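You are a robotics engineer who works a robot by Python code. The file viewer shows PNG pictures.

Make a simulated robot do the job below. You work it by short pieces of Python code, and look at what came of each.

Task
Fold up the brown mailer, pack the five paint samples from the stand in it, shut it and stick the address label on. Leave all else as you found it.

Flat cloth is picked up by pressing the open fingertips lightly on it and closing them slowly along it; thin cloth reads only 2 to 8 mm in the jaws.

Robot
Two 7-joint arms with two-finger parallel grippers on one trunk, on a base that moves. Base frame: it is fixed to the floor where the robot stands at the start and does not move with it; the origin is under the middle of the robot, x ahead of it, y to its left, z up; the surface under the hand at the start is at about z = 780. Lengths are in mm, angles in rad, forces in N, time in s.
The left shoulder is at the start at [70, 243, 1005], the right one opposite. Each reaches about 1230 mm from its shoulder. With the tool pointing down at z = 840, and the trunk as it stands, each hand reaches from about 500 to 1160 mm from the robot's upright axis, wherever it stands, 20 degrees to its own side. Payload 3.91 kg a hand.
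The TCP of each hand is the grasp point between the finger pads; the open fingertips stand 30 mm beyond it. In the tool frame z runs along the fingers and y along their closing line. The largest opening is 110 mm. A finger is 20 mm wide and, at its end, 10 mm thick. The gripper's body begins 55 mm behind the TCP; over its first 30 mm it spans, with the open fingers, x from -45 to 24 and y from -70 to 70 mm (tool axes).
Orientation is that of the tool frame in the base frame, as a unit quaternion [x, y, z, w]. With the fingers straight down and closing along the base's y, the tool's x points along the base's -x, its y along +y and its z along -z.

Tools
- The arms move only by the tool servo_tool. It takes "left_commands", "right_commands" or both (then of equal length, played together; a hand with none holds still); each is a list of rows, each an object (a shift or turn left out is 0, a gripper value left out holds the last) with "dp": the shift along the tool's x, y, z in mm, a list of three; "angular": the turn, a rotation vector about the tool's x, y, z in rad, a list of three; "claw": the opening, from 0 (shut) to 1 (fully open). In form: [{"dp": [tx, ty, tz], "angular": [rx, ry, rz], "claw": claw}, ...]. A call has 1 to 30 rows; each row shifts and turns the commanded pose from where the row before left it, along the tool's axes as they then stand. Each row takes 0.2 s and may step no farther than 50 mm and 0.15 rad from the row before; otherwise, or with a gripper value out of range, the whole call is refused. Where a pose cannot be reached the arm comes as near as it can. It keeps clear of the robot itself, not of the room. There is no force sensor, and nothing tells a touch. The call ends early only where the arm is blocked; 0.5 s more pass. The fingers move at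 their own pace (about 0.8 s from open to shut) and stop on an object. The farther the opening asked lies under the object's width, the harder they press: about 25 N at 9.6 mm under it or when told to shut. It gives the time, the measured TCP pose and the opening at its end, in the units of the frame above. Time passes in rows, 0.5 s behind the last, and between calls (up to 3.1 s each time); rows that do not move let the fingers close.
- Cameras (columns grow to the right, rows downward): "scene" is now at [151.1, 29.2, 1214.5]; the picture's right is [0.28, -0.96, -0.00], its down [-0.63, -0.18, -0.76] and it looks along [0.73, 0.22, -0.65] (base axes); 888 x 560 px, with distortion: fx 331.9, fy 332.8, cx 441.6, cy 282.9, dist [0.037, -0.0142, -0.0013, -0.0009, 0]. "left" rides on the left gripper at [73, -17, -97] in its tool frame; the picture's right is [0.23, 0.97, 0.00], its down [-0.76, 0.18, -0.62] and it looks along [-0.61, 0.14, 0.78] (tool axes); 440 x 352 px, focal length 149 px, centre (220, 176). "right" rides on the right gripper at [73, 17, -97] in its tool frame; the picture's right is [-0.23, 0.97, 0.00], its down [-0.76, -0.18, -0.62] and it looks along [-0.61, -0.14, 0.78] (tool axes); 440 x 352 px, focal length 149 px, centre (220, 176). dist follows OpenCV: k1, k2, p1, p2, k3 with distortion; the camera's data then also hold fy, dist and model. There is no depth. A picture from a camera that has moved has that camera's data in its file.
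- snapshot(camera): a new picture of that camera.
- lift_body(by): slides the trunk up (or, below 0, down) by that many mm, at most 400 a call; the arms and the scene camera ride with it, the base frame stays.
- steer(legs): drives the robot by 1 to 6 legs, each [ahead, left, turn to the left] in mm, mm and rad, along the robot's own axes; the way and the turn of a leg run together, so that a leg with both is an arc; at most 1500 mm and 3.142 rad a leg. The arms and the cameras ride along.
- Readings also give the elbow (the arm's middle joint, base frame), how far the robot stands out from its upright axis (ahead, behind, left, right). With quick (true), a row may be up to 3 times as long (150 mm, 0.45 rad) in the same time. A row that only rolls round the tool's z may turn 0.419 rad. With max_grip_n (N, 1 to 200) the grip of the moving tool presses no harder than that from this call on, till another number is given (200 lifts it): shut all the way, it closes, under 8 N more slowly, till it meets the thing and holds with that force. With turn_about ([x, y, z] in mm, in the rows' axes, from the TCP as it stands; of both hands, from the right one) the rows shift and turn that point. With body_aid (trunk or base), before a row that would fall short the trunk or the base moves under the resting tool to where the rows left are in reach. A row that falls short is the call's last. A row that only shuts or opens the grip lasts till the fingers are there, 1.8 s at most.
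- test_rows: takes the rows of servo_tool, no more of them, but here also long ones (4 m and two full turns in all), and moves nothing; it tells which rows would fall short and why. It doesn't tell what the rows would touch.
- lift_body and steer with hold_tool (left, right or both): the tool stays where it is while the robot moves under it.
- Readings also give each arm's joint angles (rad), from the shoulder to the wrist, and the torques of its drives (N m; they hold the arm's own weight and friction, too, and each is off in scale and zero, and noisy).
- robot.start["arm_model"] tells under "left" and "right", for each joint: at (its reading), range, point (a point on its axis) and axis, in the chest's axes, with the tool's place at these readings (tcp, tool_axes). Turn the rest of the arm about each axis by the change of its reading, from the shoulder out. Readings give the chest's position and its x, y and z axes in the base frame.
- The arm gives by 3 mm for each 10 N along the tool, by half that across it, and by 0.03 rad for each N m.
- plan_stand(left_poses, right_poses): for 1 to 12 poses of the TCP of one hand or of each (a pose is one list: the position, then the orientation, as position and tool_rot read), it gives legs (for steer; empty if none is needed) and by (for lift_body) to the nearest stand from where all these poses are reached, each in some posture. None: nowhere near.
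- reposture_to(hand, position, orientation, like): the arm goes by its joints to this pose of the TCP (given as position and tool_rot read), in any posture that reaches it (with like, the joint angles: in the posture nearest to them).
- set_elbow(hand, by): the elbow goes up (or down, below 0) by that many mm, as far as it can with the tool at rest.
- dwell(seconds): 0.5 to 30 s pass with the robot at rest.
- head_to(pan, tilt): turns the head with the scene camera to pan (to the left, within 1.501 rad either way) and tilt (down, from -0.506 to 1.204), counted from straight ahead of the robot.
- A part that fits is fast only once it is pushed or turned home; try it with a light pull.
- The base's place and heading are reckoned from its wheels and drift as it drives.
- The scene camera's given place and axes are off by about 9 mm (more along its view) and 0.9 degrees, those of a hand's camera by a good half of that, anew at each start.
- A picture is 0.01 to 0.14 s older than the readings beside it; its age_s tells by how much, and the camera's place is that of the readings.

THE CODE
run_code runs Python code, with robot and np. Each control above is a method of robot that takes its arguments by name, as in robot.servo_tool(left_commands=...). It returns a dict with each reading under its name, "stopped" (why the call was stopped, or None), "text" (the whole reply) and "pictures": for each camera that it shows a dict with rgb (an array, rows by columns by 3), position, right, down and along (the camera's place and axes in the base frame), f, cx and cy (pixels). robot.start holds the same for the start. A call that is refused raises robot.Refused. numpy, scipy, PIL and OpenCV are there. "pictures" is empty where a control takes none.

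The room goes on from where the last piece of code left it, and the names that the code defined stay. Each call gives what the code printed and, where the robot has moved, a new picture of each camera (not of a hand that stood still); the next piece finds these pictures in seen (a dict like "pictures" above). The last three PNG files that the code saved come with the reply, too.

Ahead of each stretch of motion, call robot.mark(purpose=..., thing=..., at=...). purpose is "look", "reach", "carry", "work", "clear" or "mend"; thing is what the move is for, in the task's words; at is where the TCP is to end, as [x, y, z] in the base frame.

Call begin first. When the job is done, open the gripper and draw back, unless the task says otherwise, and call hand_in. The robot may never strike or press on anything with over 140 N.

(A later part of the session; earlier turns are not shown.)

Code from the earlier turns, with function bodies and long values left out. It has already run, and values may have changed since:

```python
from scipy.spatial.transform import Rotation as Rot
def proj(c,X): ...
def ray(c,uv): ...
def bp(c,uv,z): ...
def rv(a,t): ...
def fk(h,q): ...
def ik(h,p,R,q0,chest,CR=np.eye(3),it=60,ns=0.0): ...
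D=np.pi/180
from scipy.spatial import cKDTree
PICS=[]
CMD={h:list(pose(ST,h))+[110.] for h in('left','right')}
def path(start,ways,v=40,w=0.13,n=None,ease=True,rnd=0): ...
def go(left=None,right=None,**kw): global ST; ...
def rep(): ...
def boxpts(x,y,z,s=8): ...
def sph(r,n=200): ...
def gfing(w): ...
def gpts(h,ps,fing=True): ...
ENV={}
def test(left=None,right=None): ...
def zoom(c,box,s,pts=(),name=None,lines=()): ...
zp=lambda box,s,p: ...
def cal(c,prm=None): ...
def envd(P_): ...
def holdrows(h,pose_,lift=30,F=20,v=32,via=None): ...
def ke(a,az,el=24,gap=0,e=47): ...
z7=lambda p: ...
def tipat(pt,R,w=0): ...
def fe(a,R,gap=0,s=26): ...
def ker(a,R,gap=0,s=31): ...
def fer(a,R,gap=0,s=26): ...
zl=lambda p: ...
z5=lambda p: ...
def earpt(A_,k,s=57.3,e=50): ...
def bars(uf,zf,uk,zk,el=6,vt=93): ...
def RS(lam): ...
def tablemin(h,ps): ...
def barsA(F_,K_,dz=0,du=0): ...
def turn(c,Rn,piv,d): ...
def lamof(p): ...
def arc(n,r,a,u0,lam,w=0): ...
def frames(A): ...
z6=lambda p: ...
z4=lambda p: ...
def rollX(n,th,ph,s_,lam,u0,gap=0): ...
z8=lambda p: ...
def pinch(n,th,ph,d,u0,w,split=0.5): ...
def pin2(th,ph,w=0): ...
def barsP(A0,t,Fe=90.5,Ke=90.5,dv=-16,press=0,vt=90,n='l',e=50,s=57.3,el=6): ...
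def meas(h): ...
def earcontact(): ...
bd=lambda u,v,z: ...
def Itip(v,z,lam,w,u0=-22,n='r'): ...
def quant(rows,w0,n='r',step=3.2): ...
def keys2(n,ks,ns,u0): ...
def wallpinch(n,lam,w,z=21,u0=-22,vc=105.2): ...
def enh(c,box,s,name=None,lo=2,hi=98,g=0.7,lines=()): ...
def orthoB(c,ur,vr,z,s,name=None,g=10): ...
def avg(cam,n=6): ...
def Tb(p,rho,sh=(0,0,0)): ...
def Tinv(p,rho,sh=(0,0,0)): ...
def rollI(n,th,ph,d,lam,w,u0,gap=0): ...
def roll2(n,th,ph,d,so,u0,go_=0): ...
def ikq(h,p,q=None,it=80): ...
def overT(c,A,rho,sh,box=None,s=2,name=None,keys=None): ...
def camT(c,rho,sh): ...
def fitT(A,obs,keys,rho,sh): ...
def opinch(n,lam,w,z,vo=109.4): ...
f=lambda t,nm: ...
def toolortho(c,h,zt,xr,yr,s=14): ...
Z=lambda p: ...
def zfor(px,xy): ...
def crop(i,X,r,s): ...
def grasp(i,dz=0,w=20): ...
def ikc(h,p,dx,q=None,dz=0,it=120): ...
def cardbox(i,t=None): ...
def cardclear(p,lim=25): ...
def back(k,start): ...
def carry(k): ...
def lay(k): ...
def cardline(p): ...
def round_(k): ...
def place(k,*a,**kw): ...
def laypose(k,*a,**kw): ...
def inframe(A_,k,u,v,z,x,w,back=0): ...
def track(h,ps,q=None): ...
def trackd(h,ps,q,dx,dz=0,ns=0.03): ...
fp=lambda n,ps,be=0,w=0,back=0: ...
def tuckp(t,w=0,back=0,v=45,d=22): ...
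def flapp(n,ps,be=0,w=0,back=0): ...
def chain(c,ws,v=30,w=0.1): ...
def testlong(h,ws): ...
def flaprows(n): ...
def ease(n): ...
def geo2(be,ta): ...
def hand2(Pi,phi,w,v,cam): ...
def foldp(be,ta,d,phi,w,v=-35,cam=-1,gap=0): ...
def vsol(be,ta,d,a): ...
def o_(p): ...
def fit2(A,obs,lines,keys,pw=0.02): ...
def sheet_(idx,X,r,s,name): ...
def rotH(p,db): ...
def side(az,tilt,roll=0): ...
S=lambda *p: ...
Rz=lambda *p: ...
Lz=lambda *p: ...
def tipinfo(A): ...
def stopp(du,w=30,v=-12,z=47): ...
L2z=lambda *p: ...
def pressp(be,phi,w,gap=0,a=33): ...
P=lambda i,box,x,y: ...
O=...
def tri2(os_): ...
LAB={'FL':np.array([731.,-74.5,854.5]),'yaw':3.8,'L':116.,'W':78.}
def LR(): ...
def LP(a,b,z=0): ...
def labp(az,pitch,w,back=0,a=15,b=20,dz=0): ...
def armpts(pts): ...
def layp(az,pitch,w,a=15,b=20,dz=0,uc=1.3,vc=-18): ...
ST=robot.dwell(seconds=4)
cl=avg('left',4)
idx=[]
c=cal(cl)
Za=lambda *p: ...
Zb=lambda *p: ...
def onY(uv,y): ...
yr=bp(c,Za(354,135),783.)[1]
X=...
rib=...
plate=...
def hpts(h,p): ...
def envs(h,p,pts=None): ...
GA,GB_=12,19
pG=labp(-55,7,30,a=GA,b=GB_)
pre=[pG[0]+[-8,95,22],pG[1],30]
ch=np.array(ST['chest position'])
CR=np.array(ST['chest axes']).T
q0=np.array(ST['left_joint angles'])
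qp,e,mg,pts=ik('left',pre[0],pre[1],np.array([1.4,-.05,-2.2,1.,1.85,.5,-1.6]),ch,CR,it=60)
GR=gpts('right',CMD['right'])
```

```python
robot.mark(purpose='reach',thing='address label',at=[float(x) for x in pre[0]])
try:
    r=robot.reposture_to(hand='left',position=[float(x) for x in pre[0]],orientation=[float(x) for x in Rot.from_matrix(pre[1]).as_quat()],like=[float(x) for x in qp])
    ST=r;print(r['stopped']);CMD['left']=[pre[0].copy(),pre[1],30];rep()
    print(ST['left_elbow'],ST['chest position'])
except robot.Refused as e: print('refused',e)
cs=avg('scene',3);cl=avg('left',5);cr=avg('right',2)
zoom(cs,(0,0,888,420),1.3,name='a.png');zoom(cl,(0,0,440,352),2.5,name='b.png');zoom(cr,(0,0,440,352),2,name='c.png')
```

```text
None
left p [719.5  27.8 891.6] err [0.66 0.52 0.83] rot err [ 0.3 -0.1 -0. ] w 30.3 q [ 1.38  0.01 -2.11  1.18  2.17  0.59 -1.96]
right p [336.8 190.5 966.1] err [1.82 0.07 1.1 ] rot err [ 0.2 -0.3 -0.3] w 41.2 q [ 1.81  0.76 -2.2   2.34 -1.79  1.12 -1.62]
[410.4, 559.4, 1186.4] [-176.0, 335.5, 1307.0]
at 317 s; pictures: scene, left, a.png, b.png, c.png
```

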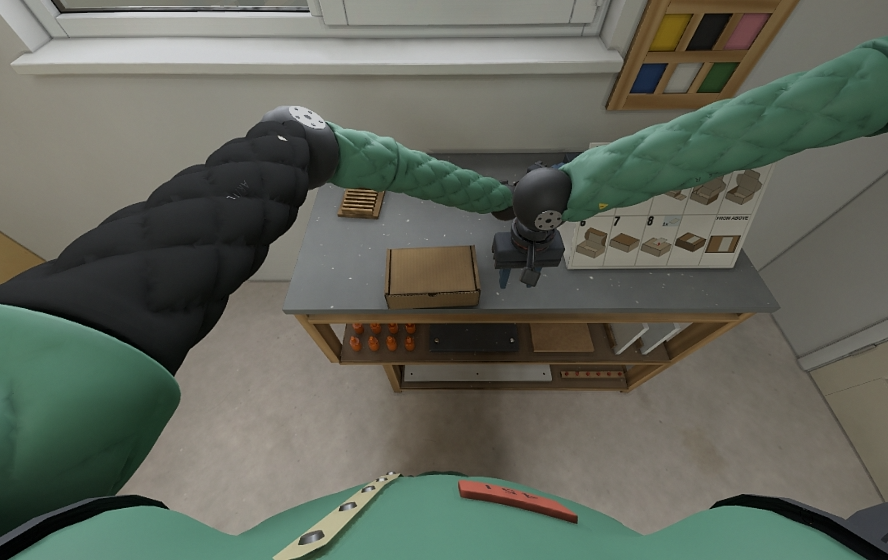

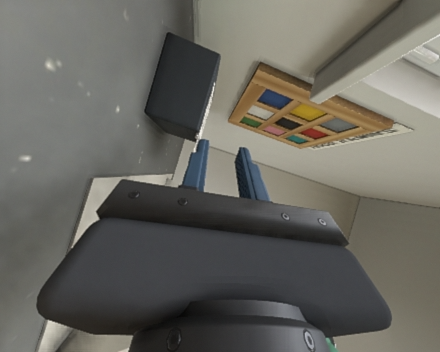

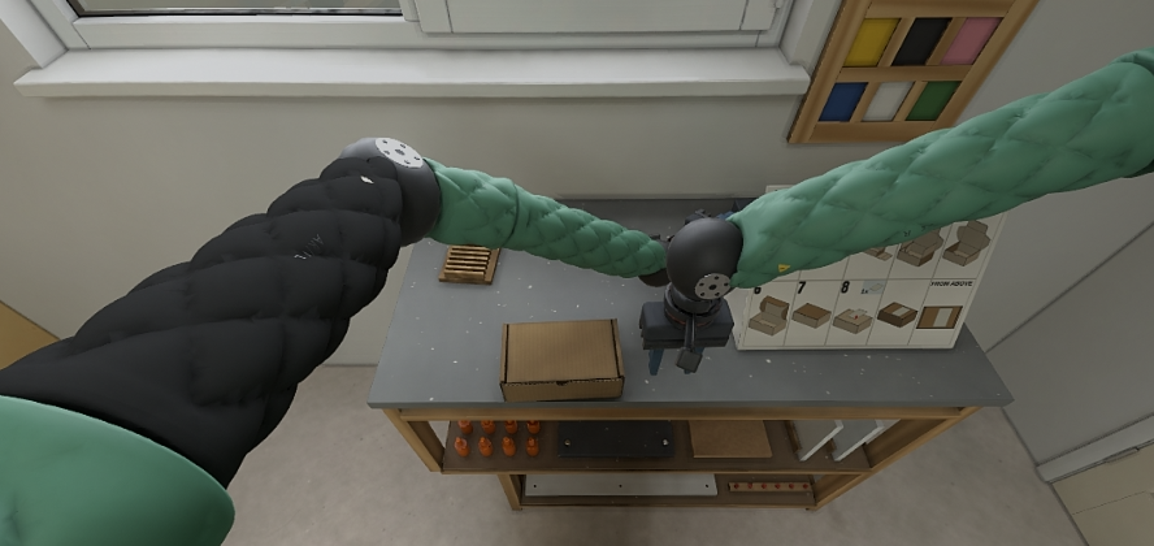

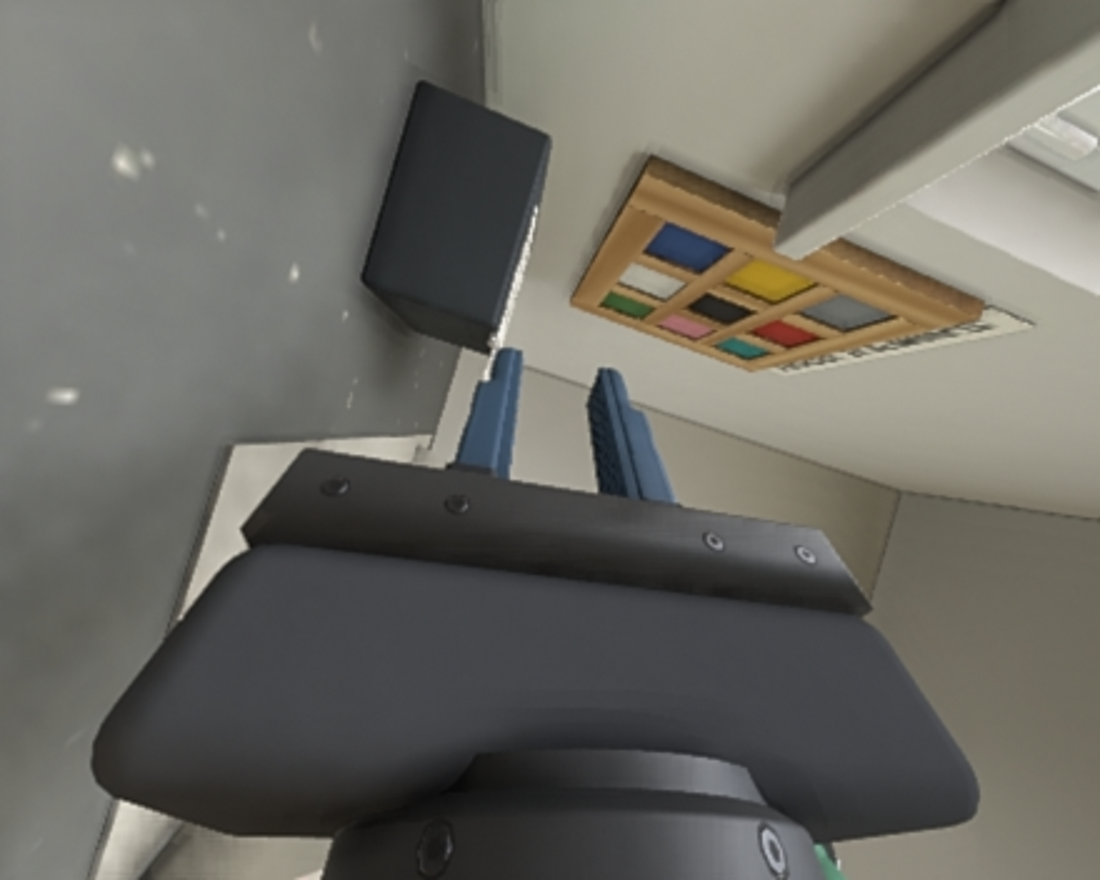

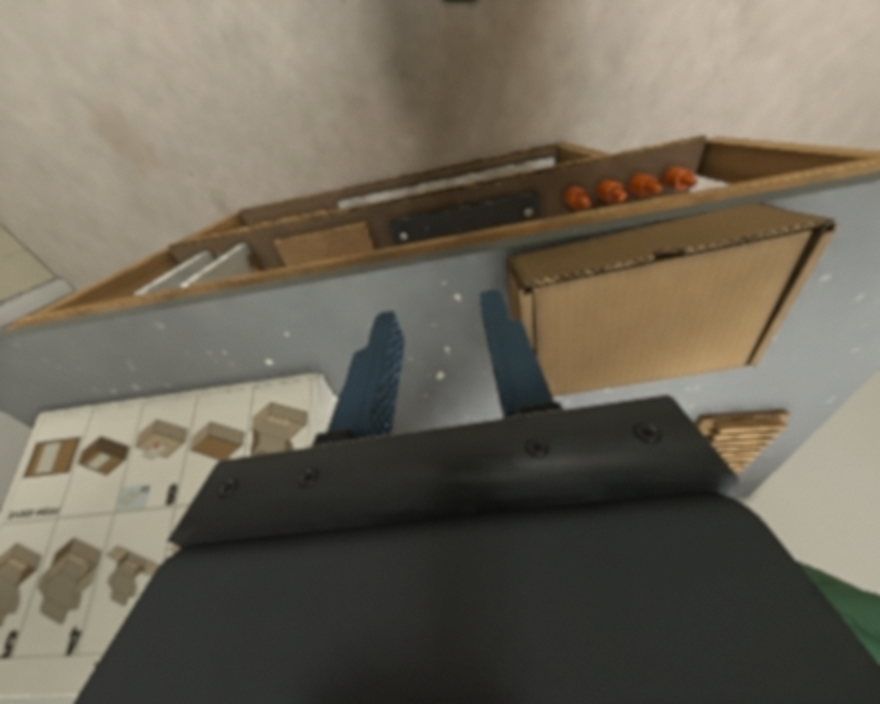

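```python
c=cal(cl);iP=len(PICS)-2
def labl(c,z=0):
    Q=[LP(0,0),LP(LAB['L'],0),LP(LAB['L'],LAB['W']),LP(0,LAB['W']),LP(0,0)];return proj(c,np.array(Q))
def fingl(c,h):
    m=meas(h);o=[]
    for s in(1,-1):
        Q=np.array([(10,s*m[2]/2,0),(10,s*m[2]/2,30),(10,s*(m[2]/2+9),30),(10,s*(m[2]/2+9),3)]);o.append(proj(c,Q@m[1].T+m[0]))
    return o
bx=(135,20,275,190)
enh(cl,bx,7,'a.png',g=.6)
enh(cl,bx,7,'b.png',g=.6,lines=[labl(c)]+fingl(c,'left'))
print(c['position'])
```

```text
[709.49 161.05 872.6 ]
at 317 s; pictures: a.png, b.png
```

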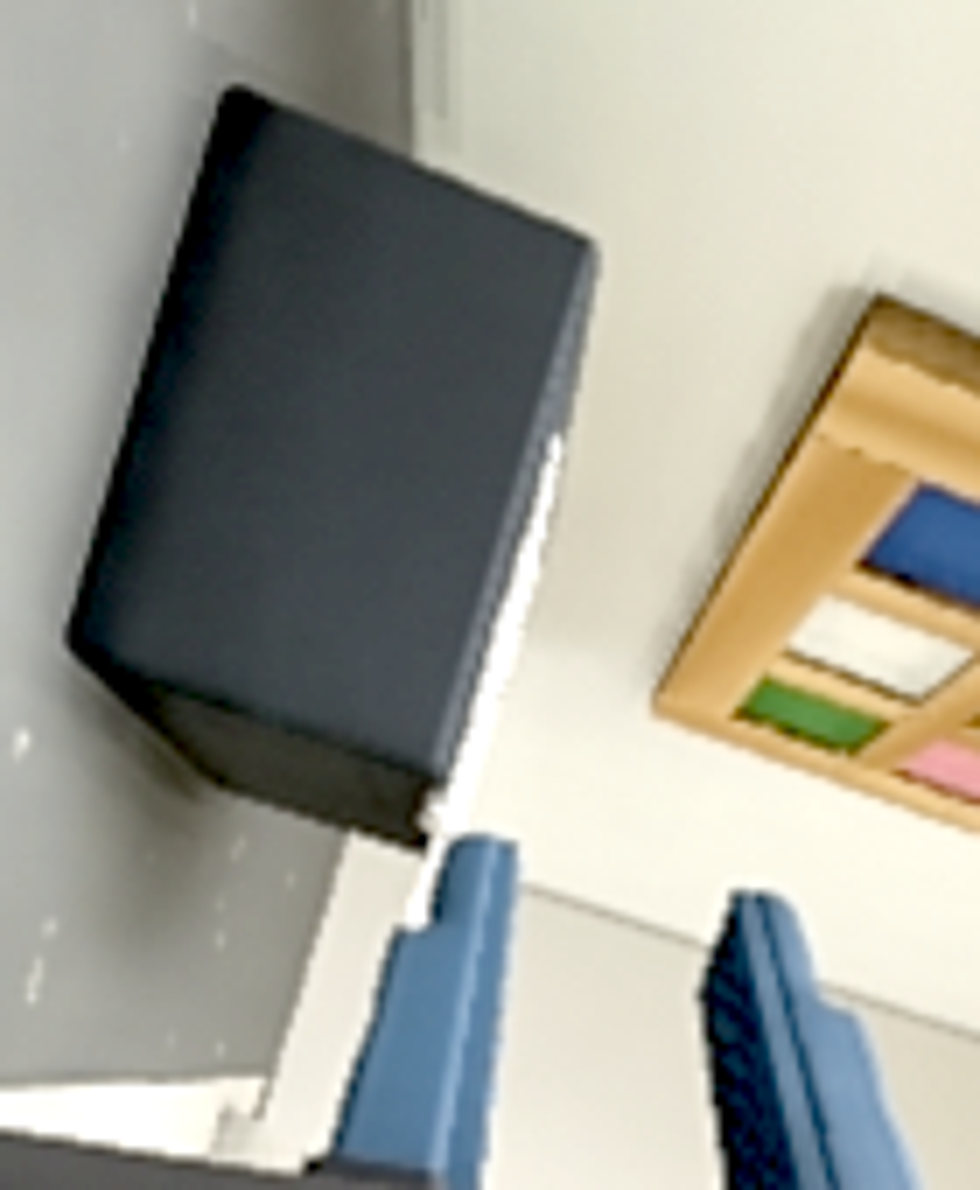

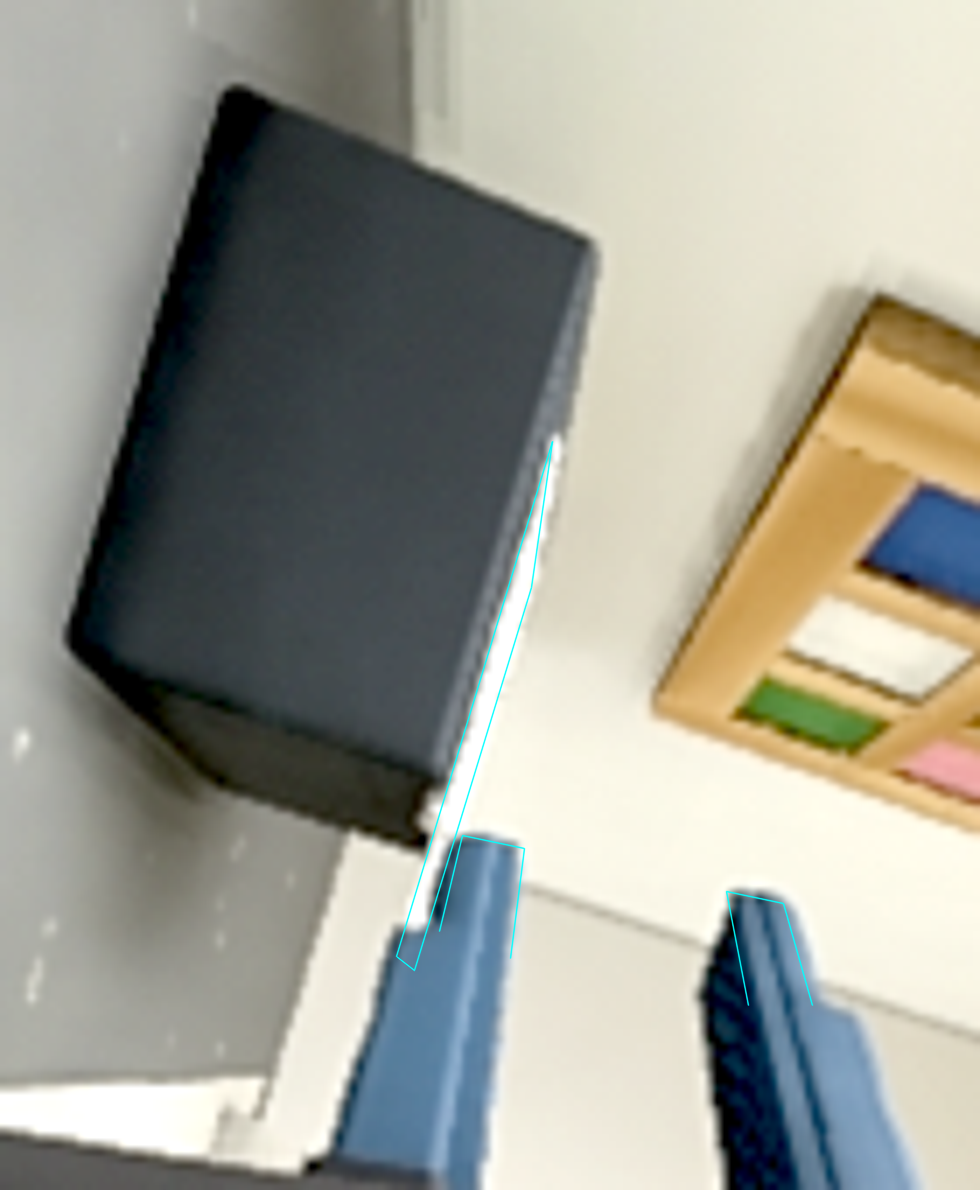

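```python
Zc=lambda *p:zp(bx,7,p)
O['dFLbot'].append((c,Zc(64,640)));O['dFLtop'].append((c,Zc(440,780)));O['BL'].append((c,Zc(556,433)));O['dBLtop'].append((c,Zc(597,243)));O['dBLbot'].append((c,Zc(226,80)))
for k in('dFLbot','dFLtop','BL','dBLtop','dBLbot'):
    X,r_=tri2(O[k]);print(k,X.round(1),r_[-2:].round(1))
def onYc(c,uv,y):
    d=ray(c,uv)[0];return c['position']+d*(y-c['position'][1])/d[1]
print('bar',onYc(c,Zc(422,828),-60).round(1),'top',onYc(c,Zc(440,780),-52).round(1),'bot',onYc(c,Zc(64,640),-52).round(1))
m=meas('left')
for px in((303,448),(243,527),(822,530),(872,608),(95,750),(978,790)):
    d=m[1].T@ray(c,zp((0,0),2.5,px))[0];o=m[1].T@(c['position']-m[0]);print(px,(o+d*(24-o[0])/d[0]).round(1))
def labq(pitch,w,dz,a=GA,b=GB_,az=-55):
    R=LR()@rv([0,1,0],pitch*D)@side(az,0);return [LP(a,b,dz)-R@[0,0,30],R,w]
GA=13
pG=labq(5,30,4,a=GA)
e0=m[0]-CMD['left'][0]
w1=[pG[0]+[-9,48,4],pG[1],30];w2=[pG[0]+[-7,13,0],pG[1],30]
L=path(CMD['left'],[w1,w2,pG],v=18,rnd=10)
for p,t in zip(L,track('left',L)): print((p[0]+p[1]@[0,0,30]).round(1),envs('left',p,t[3]),t[0].round(2))
test(L,None)
```

```text
dFLbot [767.5 -53.5 778.2] [-0.3  0.6]
dFLtop [765.5 -51.3 852.7] [-0.8  0. ]
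BL [848.6 -66.3 853.2] [-0.9  0.5]
dBLtop [871.8 -43.4 852. ] [-1.   1.2]
dBLbot [871.2 -43.2 780.5] [-0.3  2.4]
bar [757.5 -60.  852.4] top [766.1 -52.  853.7] bot [768.  -52.  778.9]
(303, 448) [ 24.  -54.4 -56.2]
(243, 527) [ 24.  -54.  -74.1]
(822, 530) [ 24.   56.  -55.7]
(872, 608) [ 24.  55. -74.]
(95, 750) [ 24.  -51.7 -99.8]
(978, 790) [ 24.   51.8 -99.4]
[737.4  -1.2 885.8] {'disp': 56, 'box': 58, 'plate': 54} [ 1.31  0.02 -2.03  1.13  2.11  0.53 -1.98]
[737.2 -12.1 879.6] {'disp': 46, 'box': 50, 'plate': 42} [ 1.26  0.01 -1.96  1.1   2.06  0.5  -2.01]
[737.  -26.7 871.3] {'disp': 35, 'box': 43, 'plate': 26} [ 1.21 -0.01 -1.9   1.05  2.01  0.47 -2.03]
[736.9 -41.5 863.8] {'sheet': 54, 'disp': 23, 'box': 36, 'plate': 15} [ 1.17 -0.03 -1.84  1.01  1.95  0.44 -2.04]
[737.6 -57.7 860.3] {'sheet': 46, 'disp': 15, 'box': 35, 'rib': 47, 'plate': 11} [ 1.14 -0.06 -1.79  0.96  1.89  0.41 -2.04]
[739.  -74.2 858.6] {'sheet': 38, 'disp': 14, 'box': 36, 'rib': 30, 'plate': 9} [ 1.11 -0.09 -1.74  0.91  1.84  0.38 -2.03]
[742.9 -85.9 858. ] {'sheet': 35, 'disp': 11, 'box': 37, 'rib': 18, 'plate': 9} [ 1.09 -0.12 -1.7   0.86  1.77  0.35 -2.  ]
[745.7 -91.1 858. ] {'sheet': 32, 'disp': 9, 'box': 37, 'rib': 13, 'plate': 9} [ 1.07 -0.14 -1.67  0.84  1.72  0.33 -1.98]
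every row is in reach
at 317 s; pictures: scene
```

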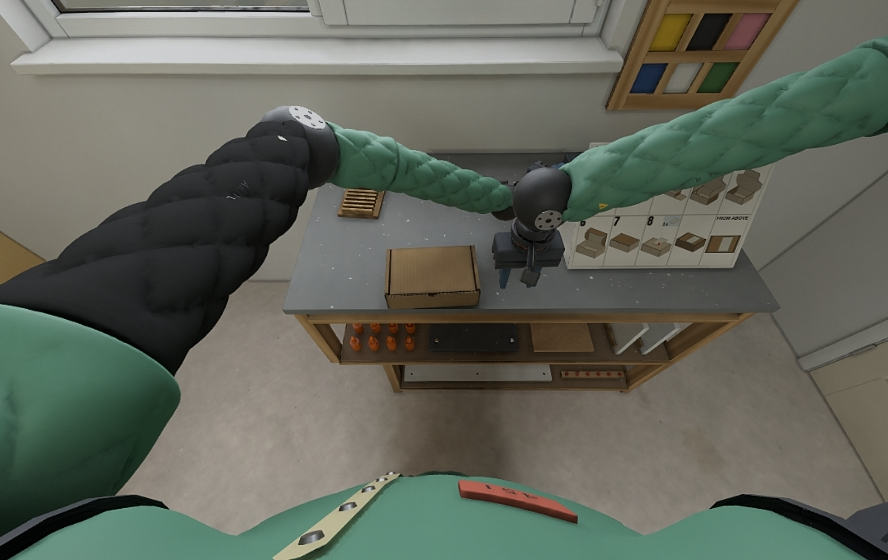

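```python
pG=labq(3,30,1.5,a=GA);pG[0]=pG[0]-[0.5,0.3,0.5]
w1=[pG[0]+[-9,48,5],pG[1],30];w2=[pG[0]+[-7,13,0],pG[1],30]
L=path(CMD['left'],[w1,w2,pG],v=20,rnd=10)
print([envs('left',p,t[3]) for p,t in zip(L,track('left',L))][-3:])
robot.mark(purpose='reach',thing='address label',at=[float(x) for x in pG[0]])
r=go(L,None);print(ST['left_elbow'])
cl=avg('left',5);c=cal(cl);cs=avg('scene',2)
bx=(150,30,290,200)
enh(cl,bx,7,'a.png',g=.8);enh(cl,bx,7,'b.png',g=.8,lines=[labl(c)]+fingl(c,'left'));zoom(cs,(380,100,700,340),3.4,name='c.png')
```

```text
[{'sheet': 40, 'disp': 14, 'box': 30, 'rib': 30, 'plate': 4}, {'sheet': 36, 'disp': 11, 'box': 33, 'rib': 18, 'plate': 4}, {'sheet': 34, 'disp': 9, 'box': 32, 'rib': 13, 'plate': 4}]
left p [728.3 -66.1 856.4] err [1.84 1.91 0.5 ] rot err [-0.   0.3 -0.4] w 30.3 q [ 1.24 -0.18 -2.05  0.85  1.99  0.54 -1.88]
right p [336.8 190.4 966.1] err [ 1.82 -0.03  1.1 ] rot err [ 0.2 -0.3 -0.3] w 41.2 q [ 1.81  0.76 -2.2   2.34 -1.79  1.12 -1.61]
[371.1, 455.0, 1119.7]
at 319 s; pictures: scene, left, a.png, b.png, c.png
```

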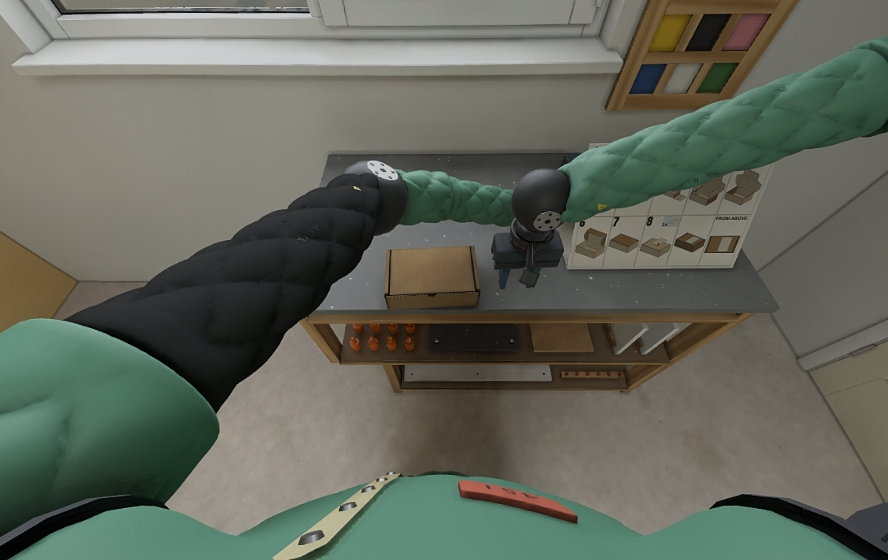

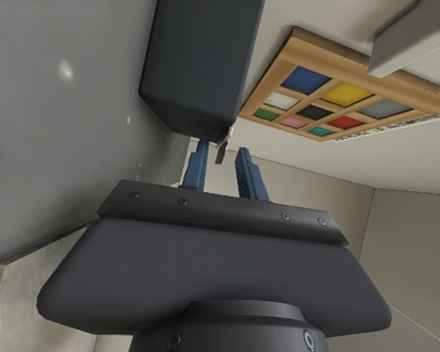

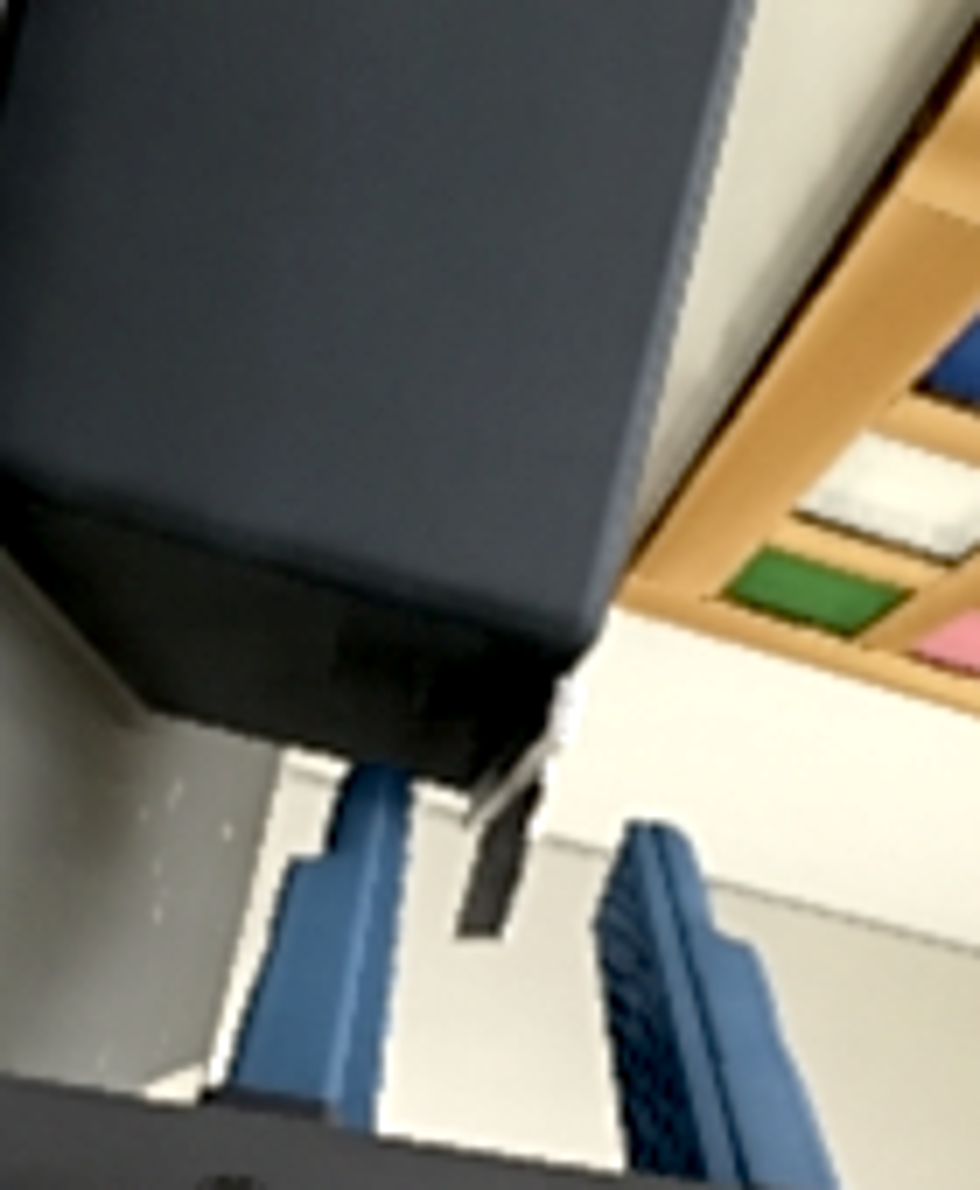

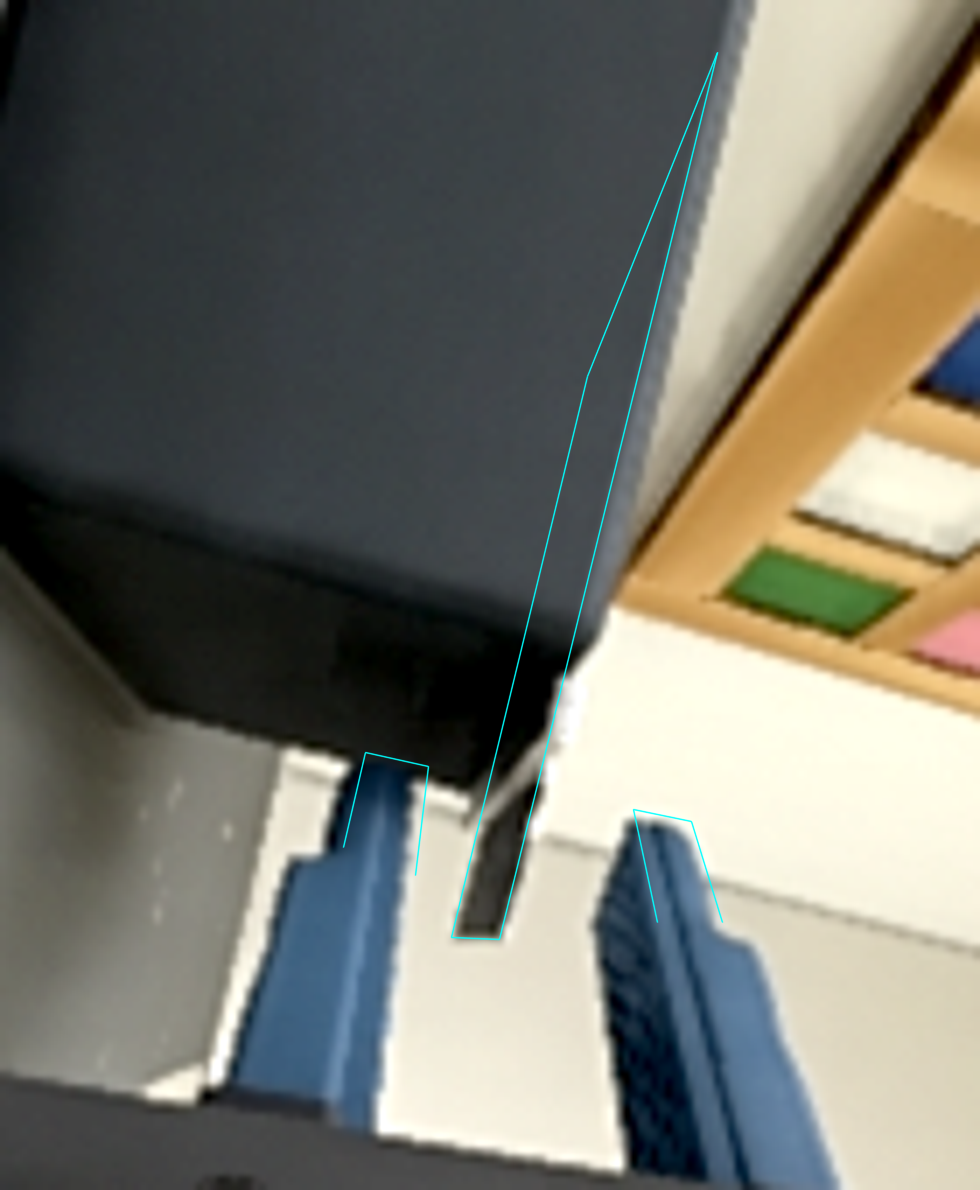

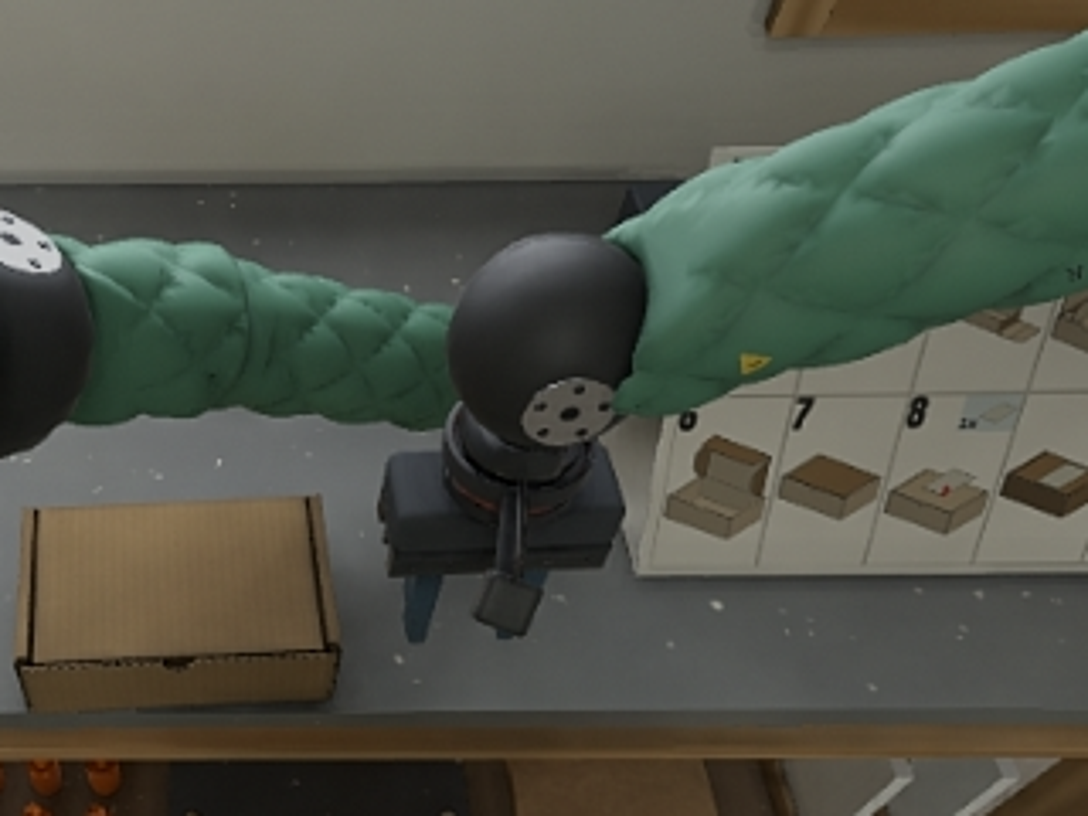

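```python
c0=CMD['left']
r=go([[c0[0],c0[1],0]],None)
cl=avg('left',4);c=cal(cl)
mG=meas('left')
enh(cl,bx,7,'a.png',g=.8,lines=[labl(c)])
print(ST['left_joint torques'] if 'left_joint torques' in ST else [k for k in ST if 'tor' in k])
```

```text
left p [727.  -67.7 856.6] err [0.54 0.31 0.7 ] rot err [ 0.1  0.1 -0.3] w 0.4 q [ 1.24 -0.18 -2.05  0.85  2.    0.54 -1.89]
right p [336.5 190.6 966.3] err [1.52 0.17 1.3 ] rot err [ 0.2 -0.3 -0.3] w 41.2 q [ 1.81  0.76 -2.2   2.34 -1.79  1.12 -1.61]
[51.69, -10.17, 12.09, -0.91, -0.12, 0.41, -0.07]
at 320 s; pictures: scene, left, a.png
```

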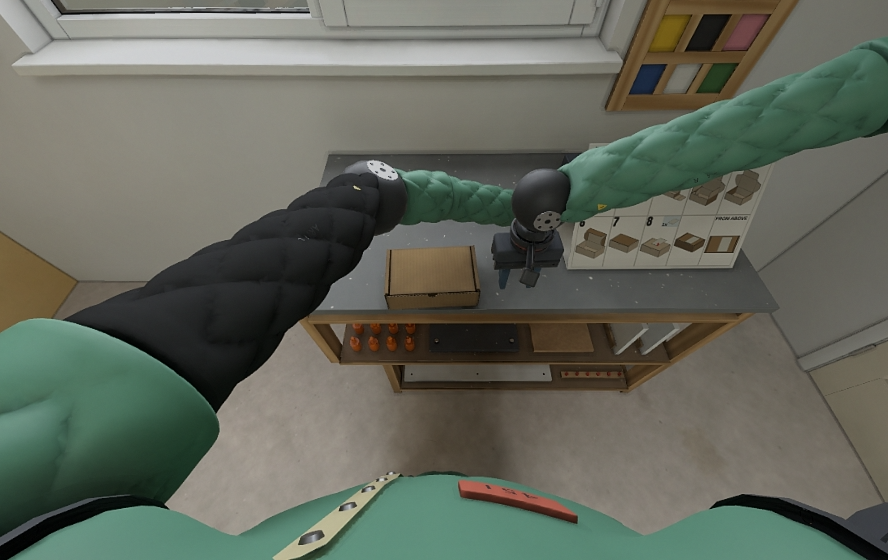

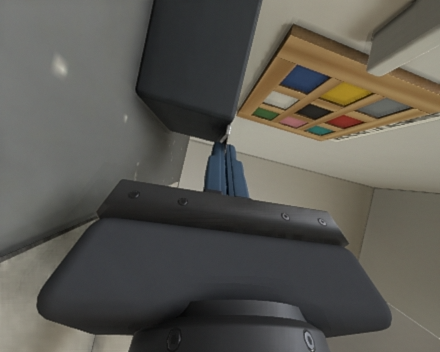

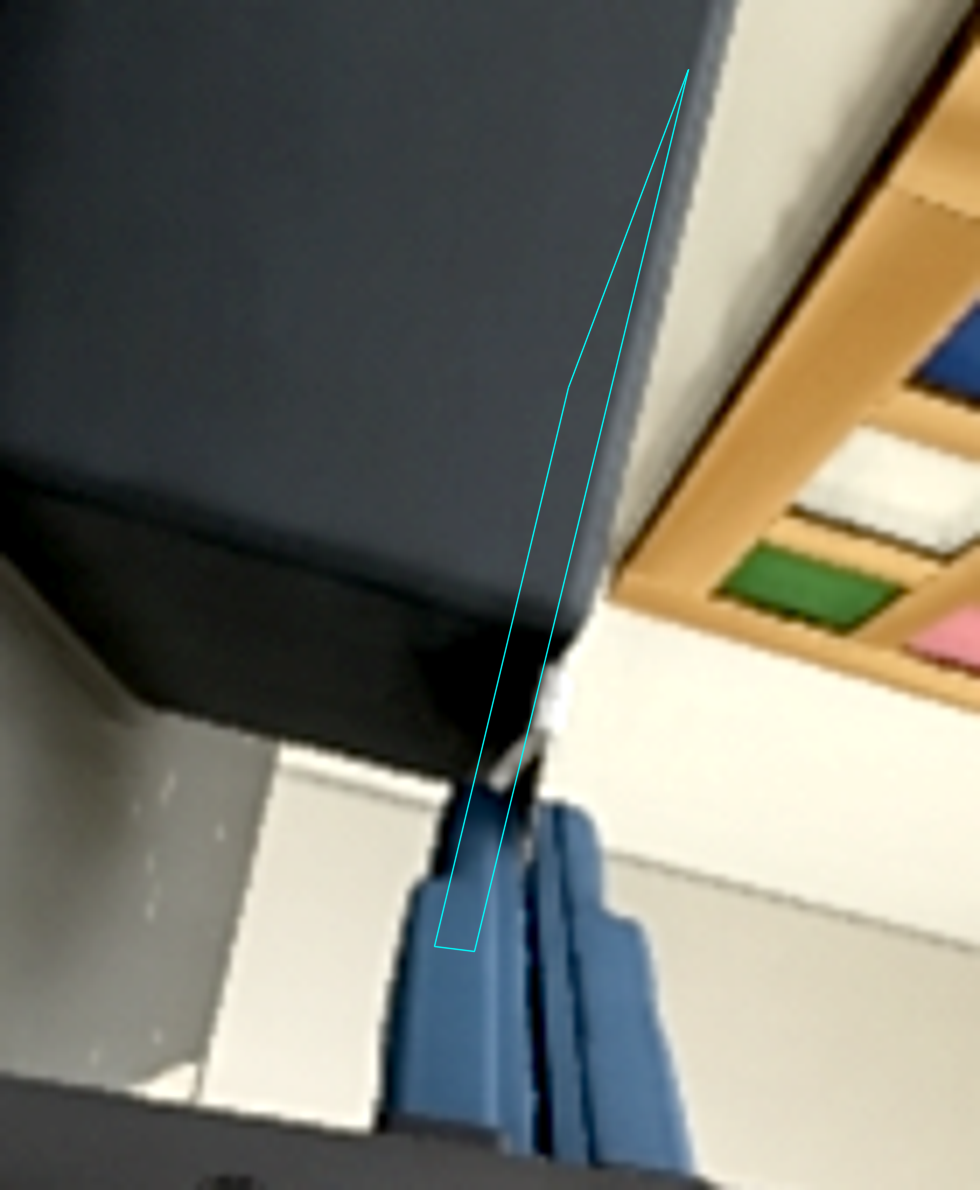

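```python
c0=CMD['left'];tip0=c0[0]+c0[1]@[0,0,30]
def peel(dp,d):
    Rm=rv(LR()@[0,1,0],dp*D)@c0[1];return [tip0+LR()@np.array(d,float)-Rm@[0,0,30],Rm,0]
L=[peel(.8,(0,0,2)),peel(2.2,(.2,0,6)),peel(4,(.8,0,12)),peel(5.2,(1.5,0,18)),peel(6,(2,1,25)),peel(6,(2.5,4,31)),peel(6,(2.5,8,34))]
print([envs('left',p) for p in L][-3:])
robot.mark(purpose='carry',thing='address label',at=[float(x) for x in L[-1][0]])
r=go(L,None);print(ST['left_elbow'],ST['left_joint torques'])
cl=avg('left',4);c=cal(cl);cs=avg('scene',2)
def labh(m=None):
    "the label's corners if it rides stiffly in the jaws"
    m=m or meas('left');Q=np.array([(-GAm+a,GBm-b,0) for a,b in((0,0),(LAB['L'],0),(LAB['L'],LAB['W']),(0,LAB['W']),(0,0))])
    return (Q@side(-55,0)+[0,0,30])@m[1].T+m[0]
t_=LR().T@(mG[0]+mG[1]@[0,0,30]-LAB['FL']);GAm,GBm=t_[0],-t_[1];print(GAm,GBm)
bx=(130,10,300,200)
enh(cl,bx,6,'a.png',g=.8);enh(cl,bx,6,'b.png',g=.8,lines=[proj(c,labh())])
```

```text
[{'sheet': 25, 'disp': 16, 'rib': 17, 'plate': 34}, {'sheet': 24, 'disp': 21, 'rib': 20, 'plate': 40}, {'sheet': 25, 'disp': 24, 'rib': 24, 'plate': 43}]
left p [729.7 -58.3 892.4] err [1.09 1.55 0.71] rot err [ 0.3  0.2 -0.1] w 0.3 q [ 1.3  -0.12 -2.01  0.97  2.16  0.46 -1.97]
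right p [336.8 190.6 966.1] err [1.82 0.17 1.1 ] rot err [ 0.2 -0.3 -0.3] w 41.2 q [ 1.81  0.76 -2.2   2.34 -1.79  1.12 -1.61]
[385.9, 480.8, 1151.4] [55.46, -9.29, 14.62, -0.45, -0.86, 1.08, 0.04]
12.917952583799188 19.073026629809593
at 322 s; pictures: scene, left, a.png, b.png
```

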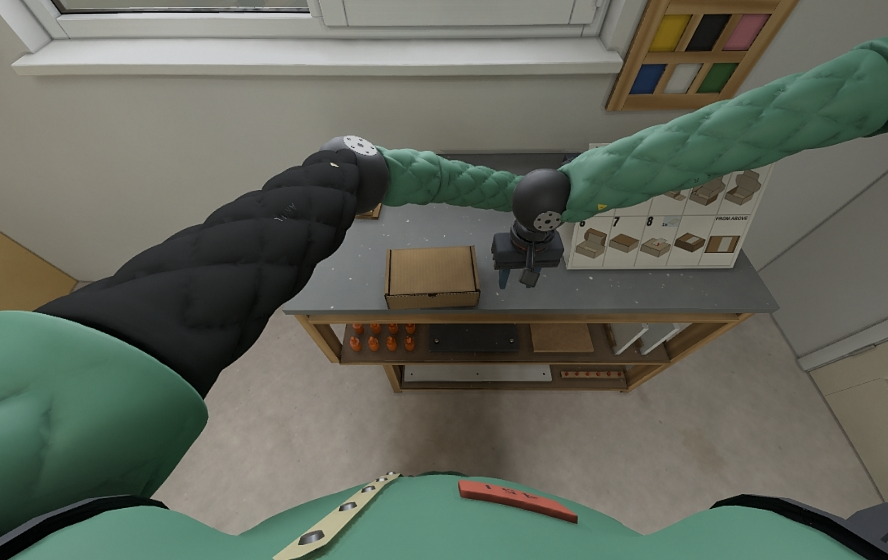

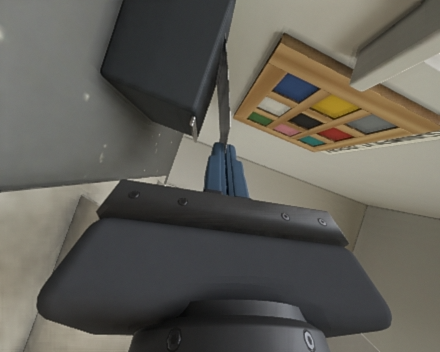

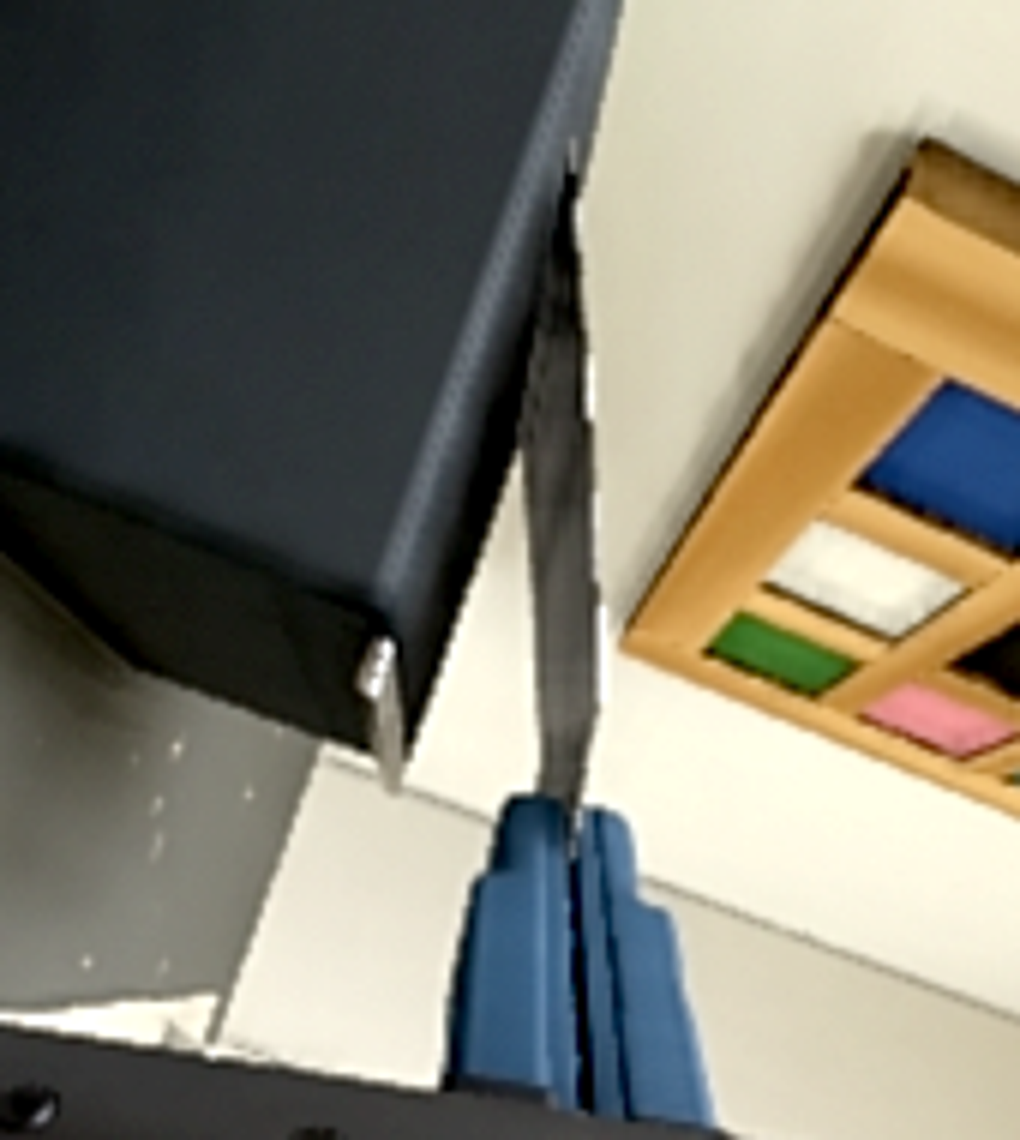

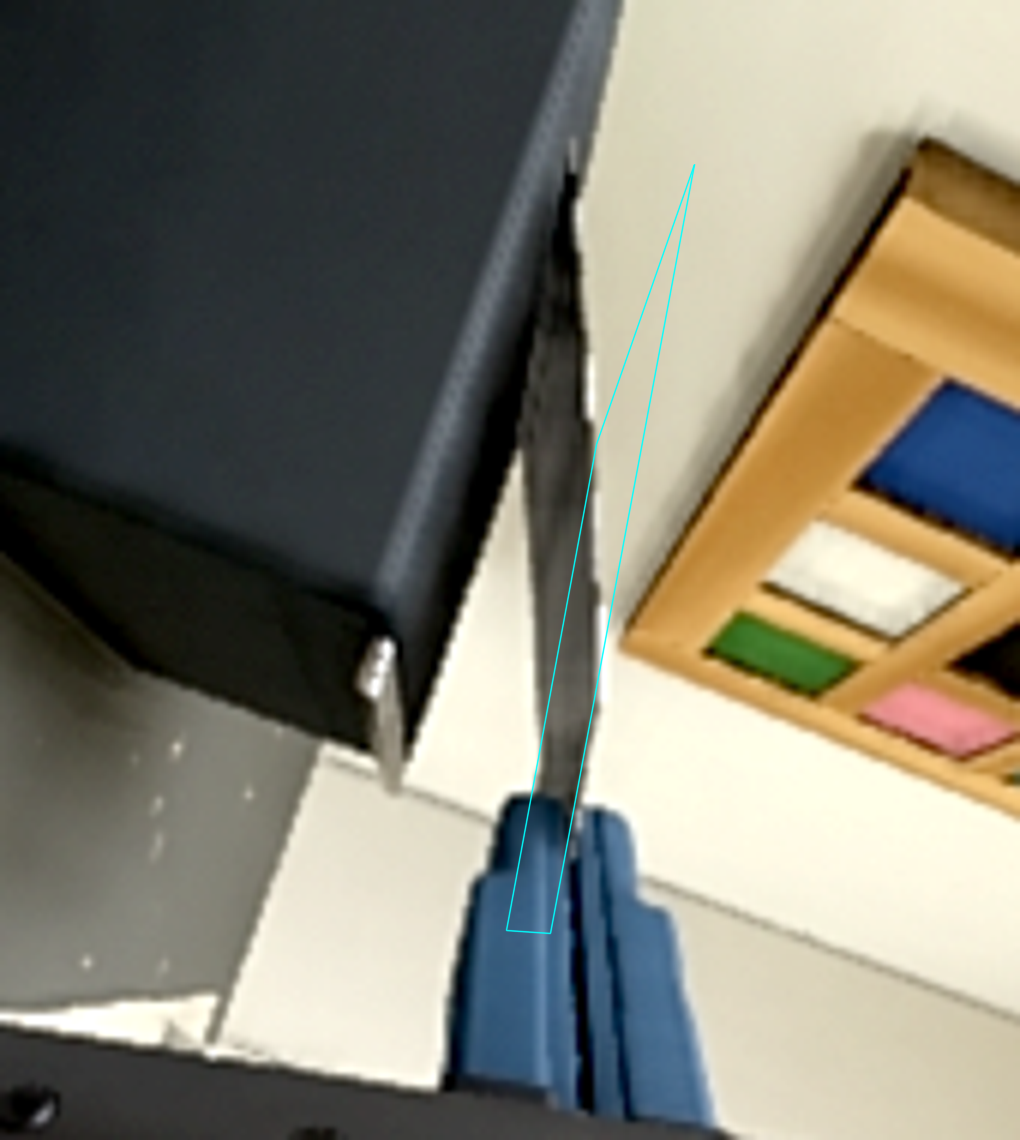

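```python
Z6=lambda *p:zp(bx,6,p)
enh(cl,(195,20,255,150),9,'a.png',g=.6,hi=90,lines=[labl(c)])
enh(cl,(195,20,255,150),9,'b.png',g=.6,hi=90)
print(proj(c,LP(116,0)),Z6(572,140),proj(c,LP(116,-8)),proj(c,LP(112,-8)))
m=meas('left');Rl=m[1]@side(-55,0).T;o=m[0]+m[1]@[0,0,30]+Rl@[-GAm,GBm,0]
for px in((598,712),(590,430),(572,140)):
    d=Rl.T@ray(c,Z6(*px))[0];q=Rl.T@(c['position']-o);X=q+d*(0-q[1])/d[1];print(px,X.round(1),(o+Rl@X).round(1))
```

```text
[223.08  37.78] [224.92  32.92] [224.38  30.17] [222.85  34.57]
(598, 712) [34.6  0.   1. ] [768.6 -61.2 887.1]
(590, 430) [75.   0.  -8.1] [806.8 -58.7 871.7]
(572, 140) [113.9   0.  -18.4] [843.6 -56.2 855.4]
at 322 s; pictures: a.png, b.png
```

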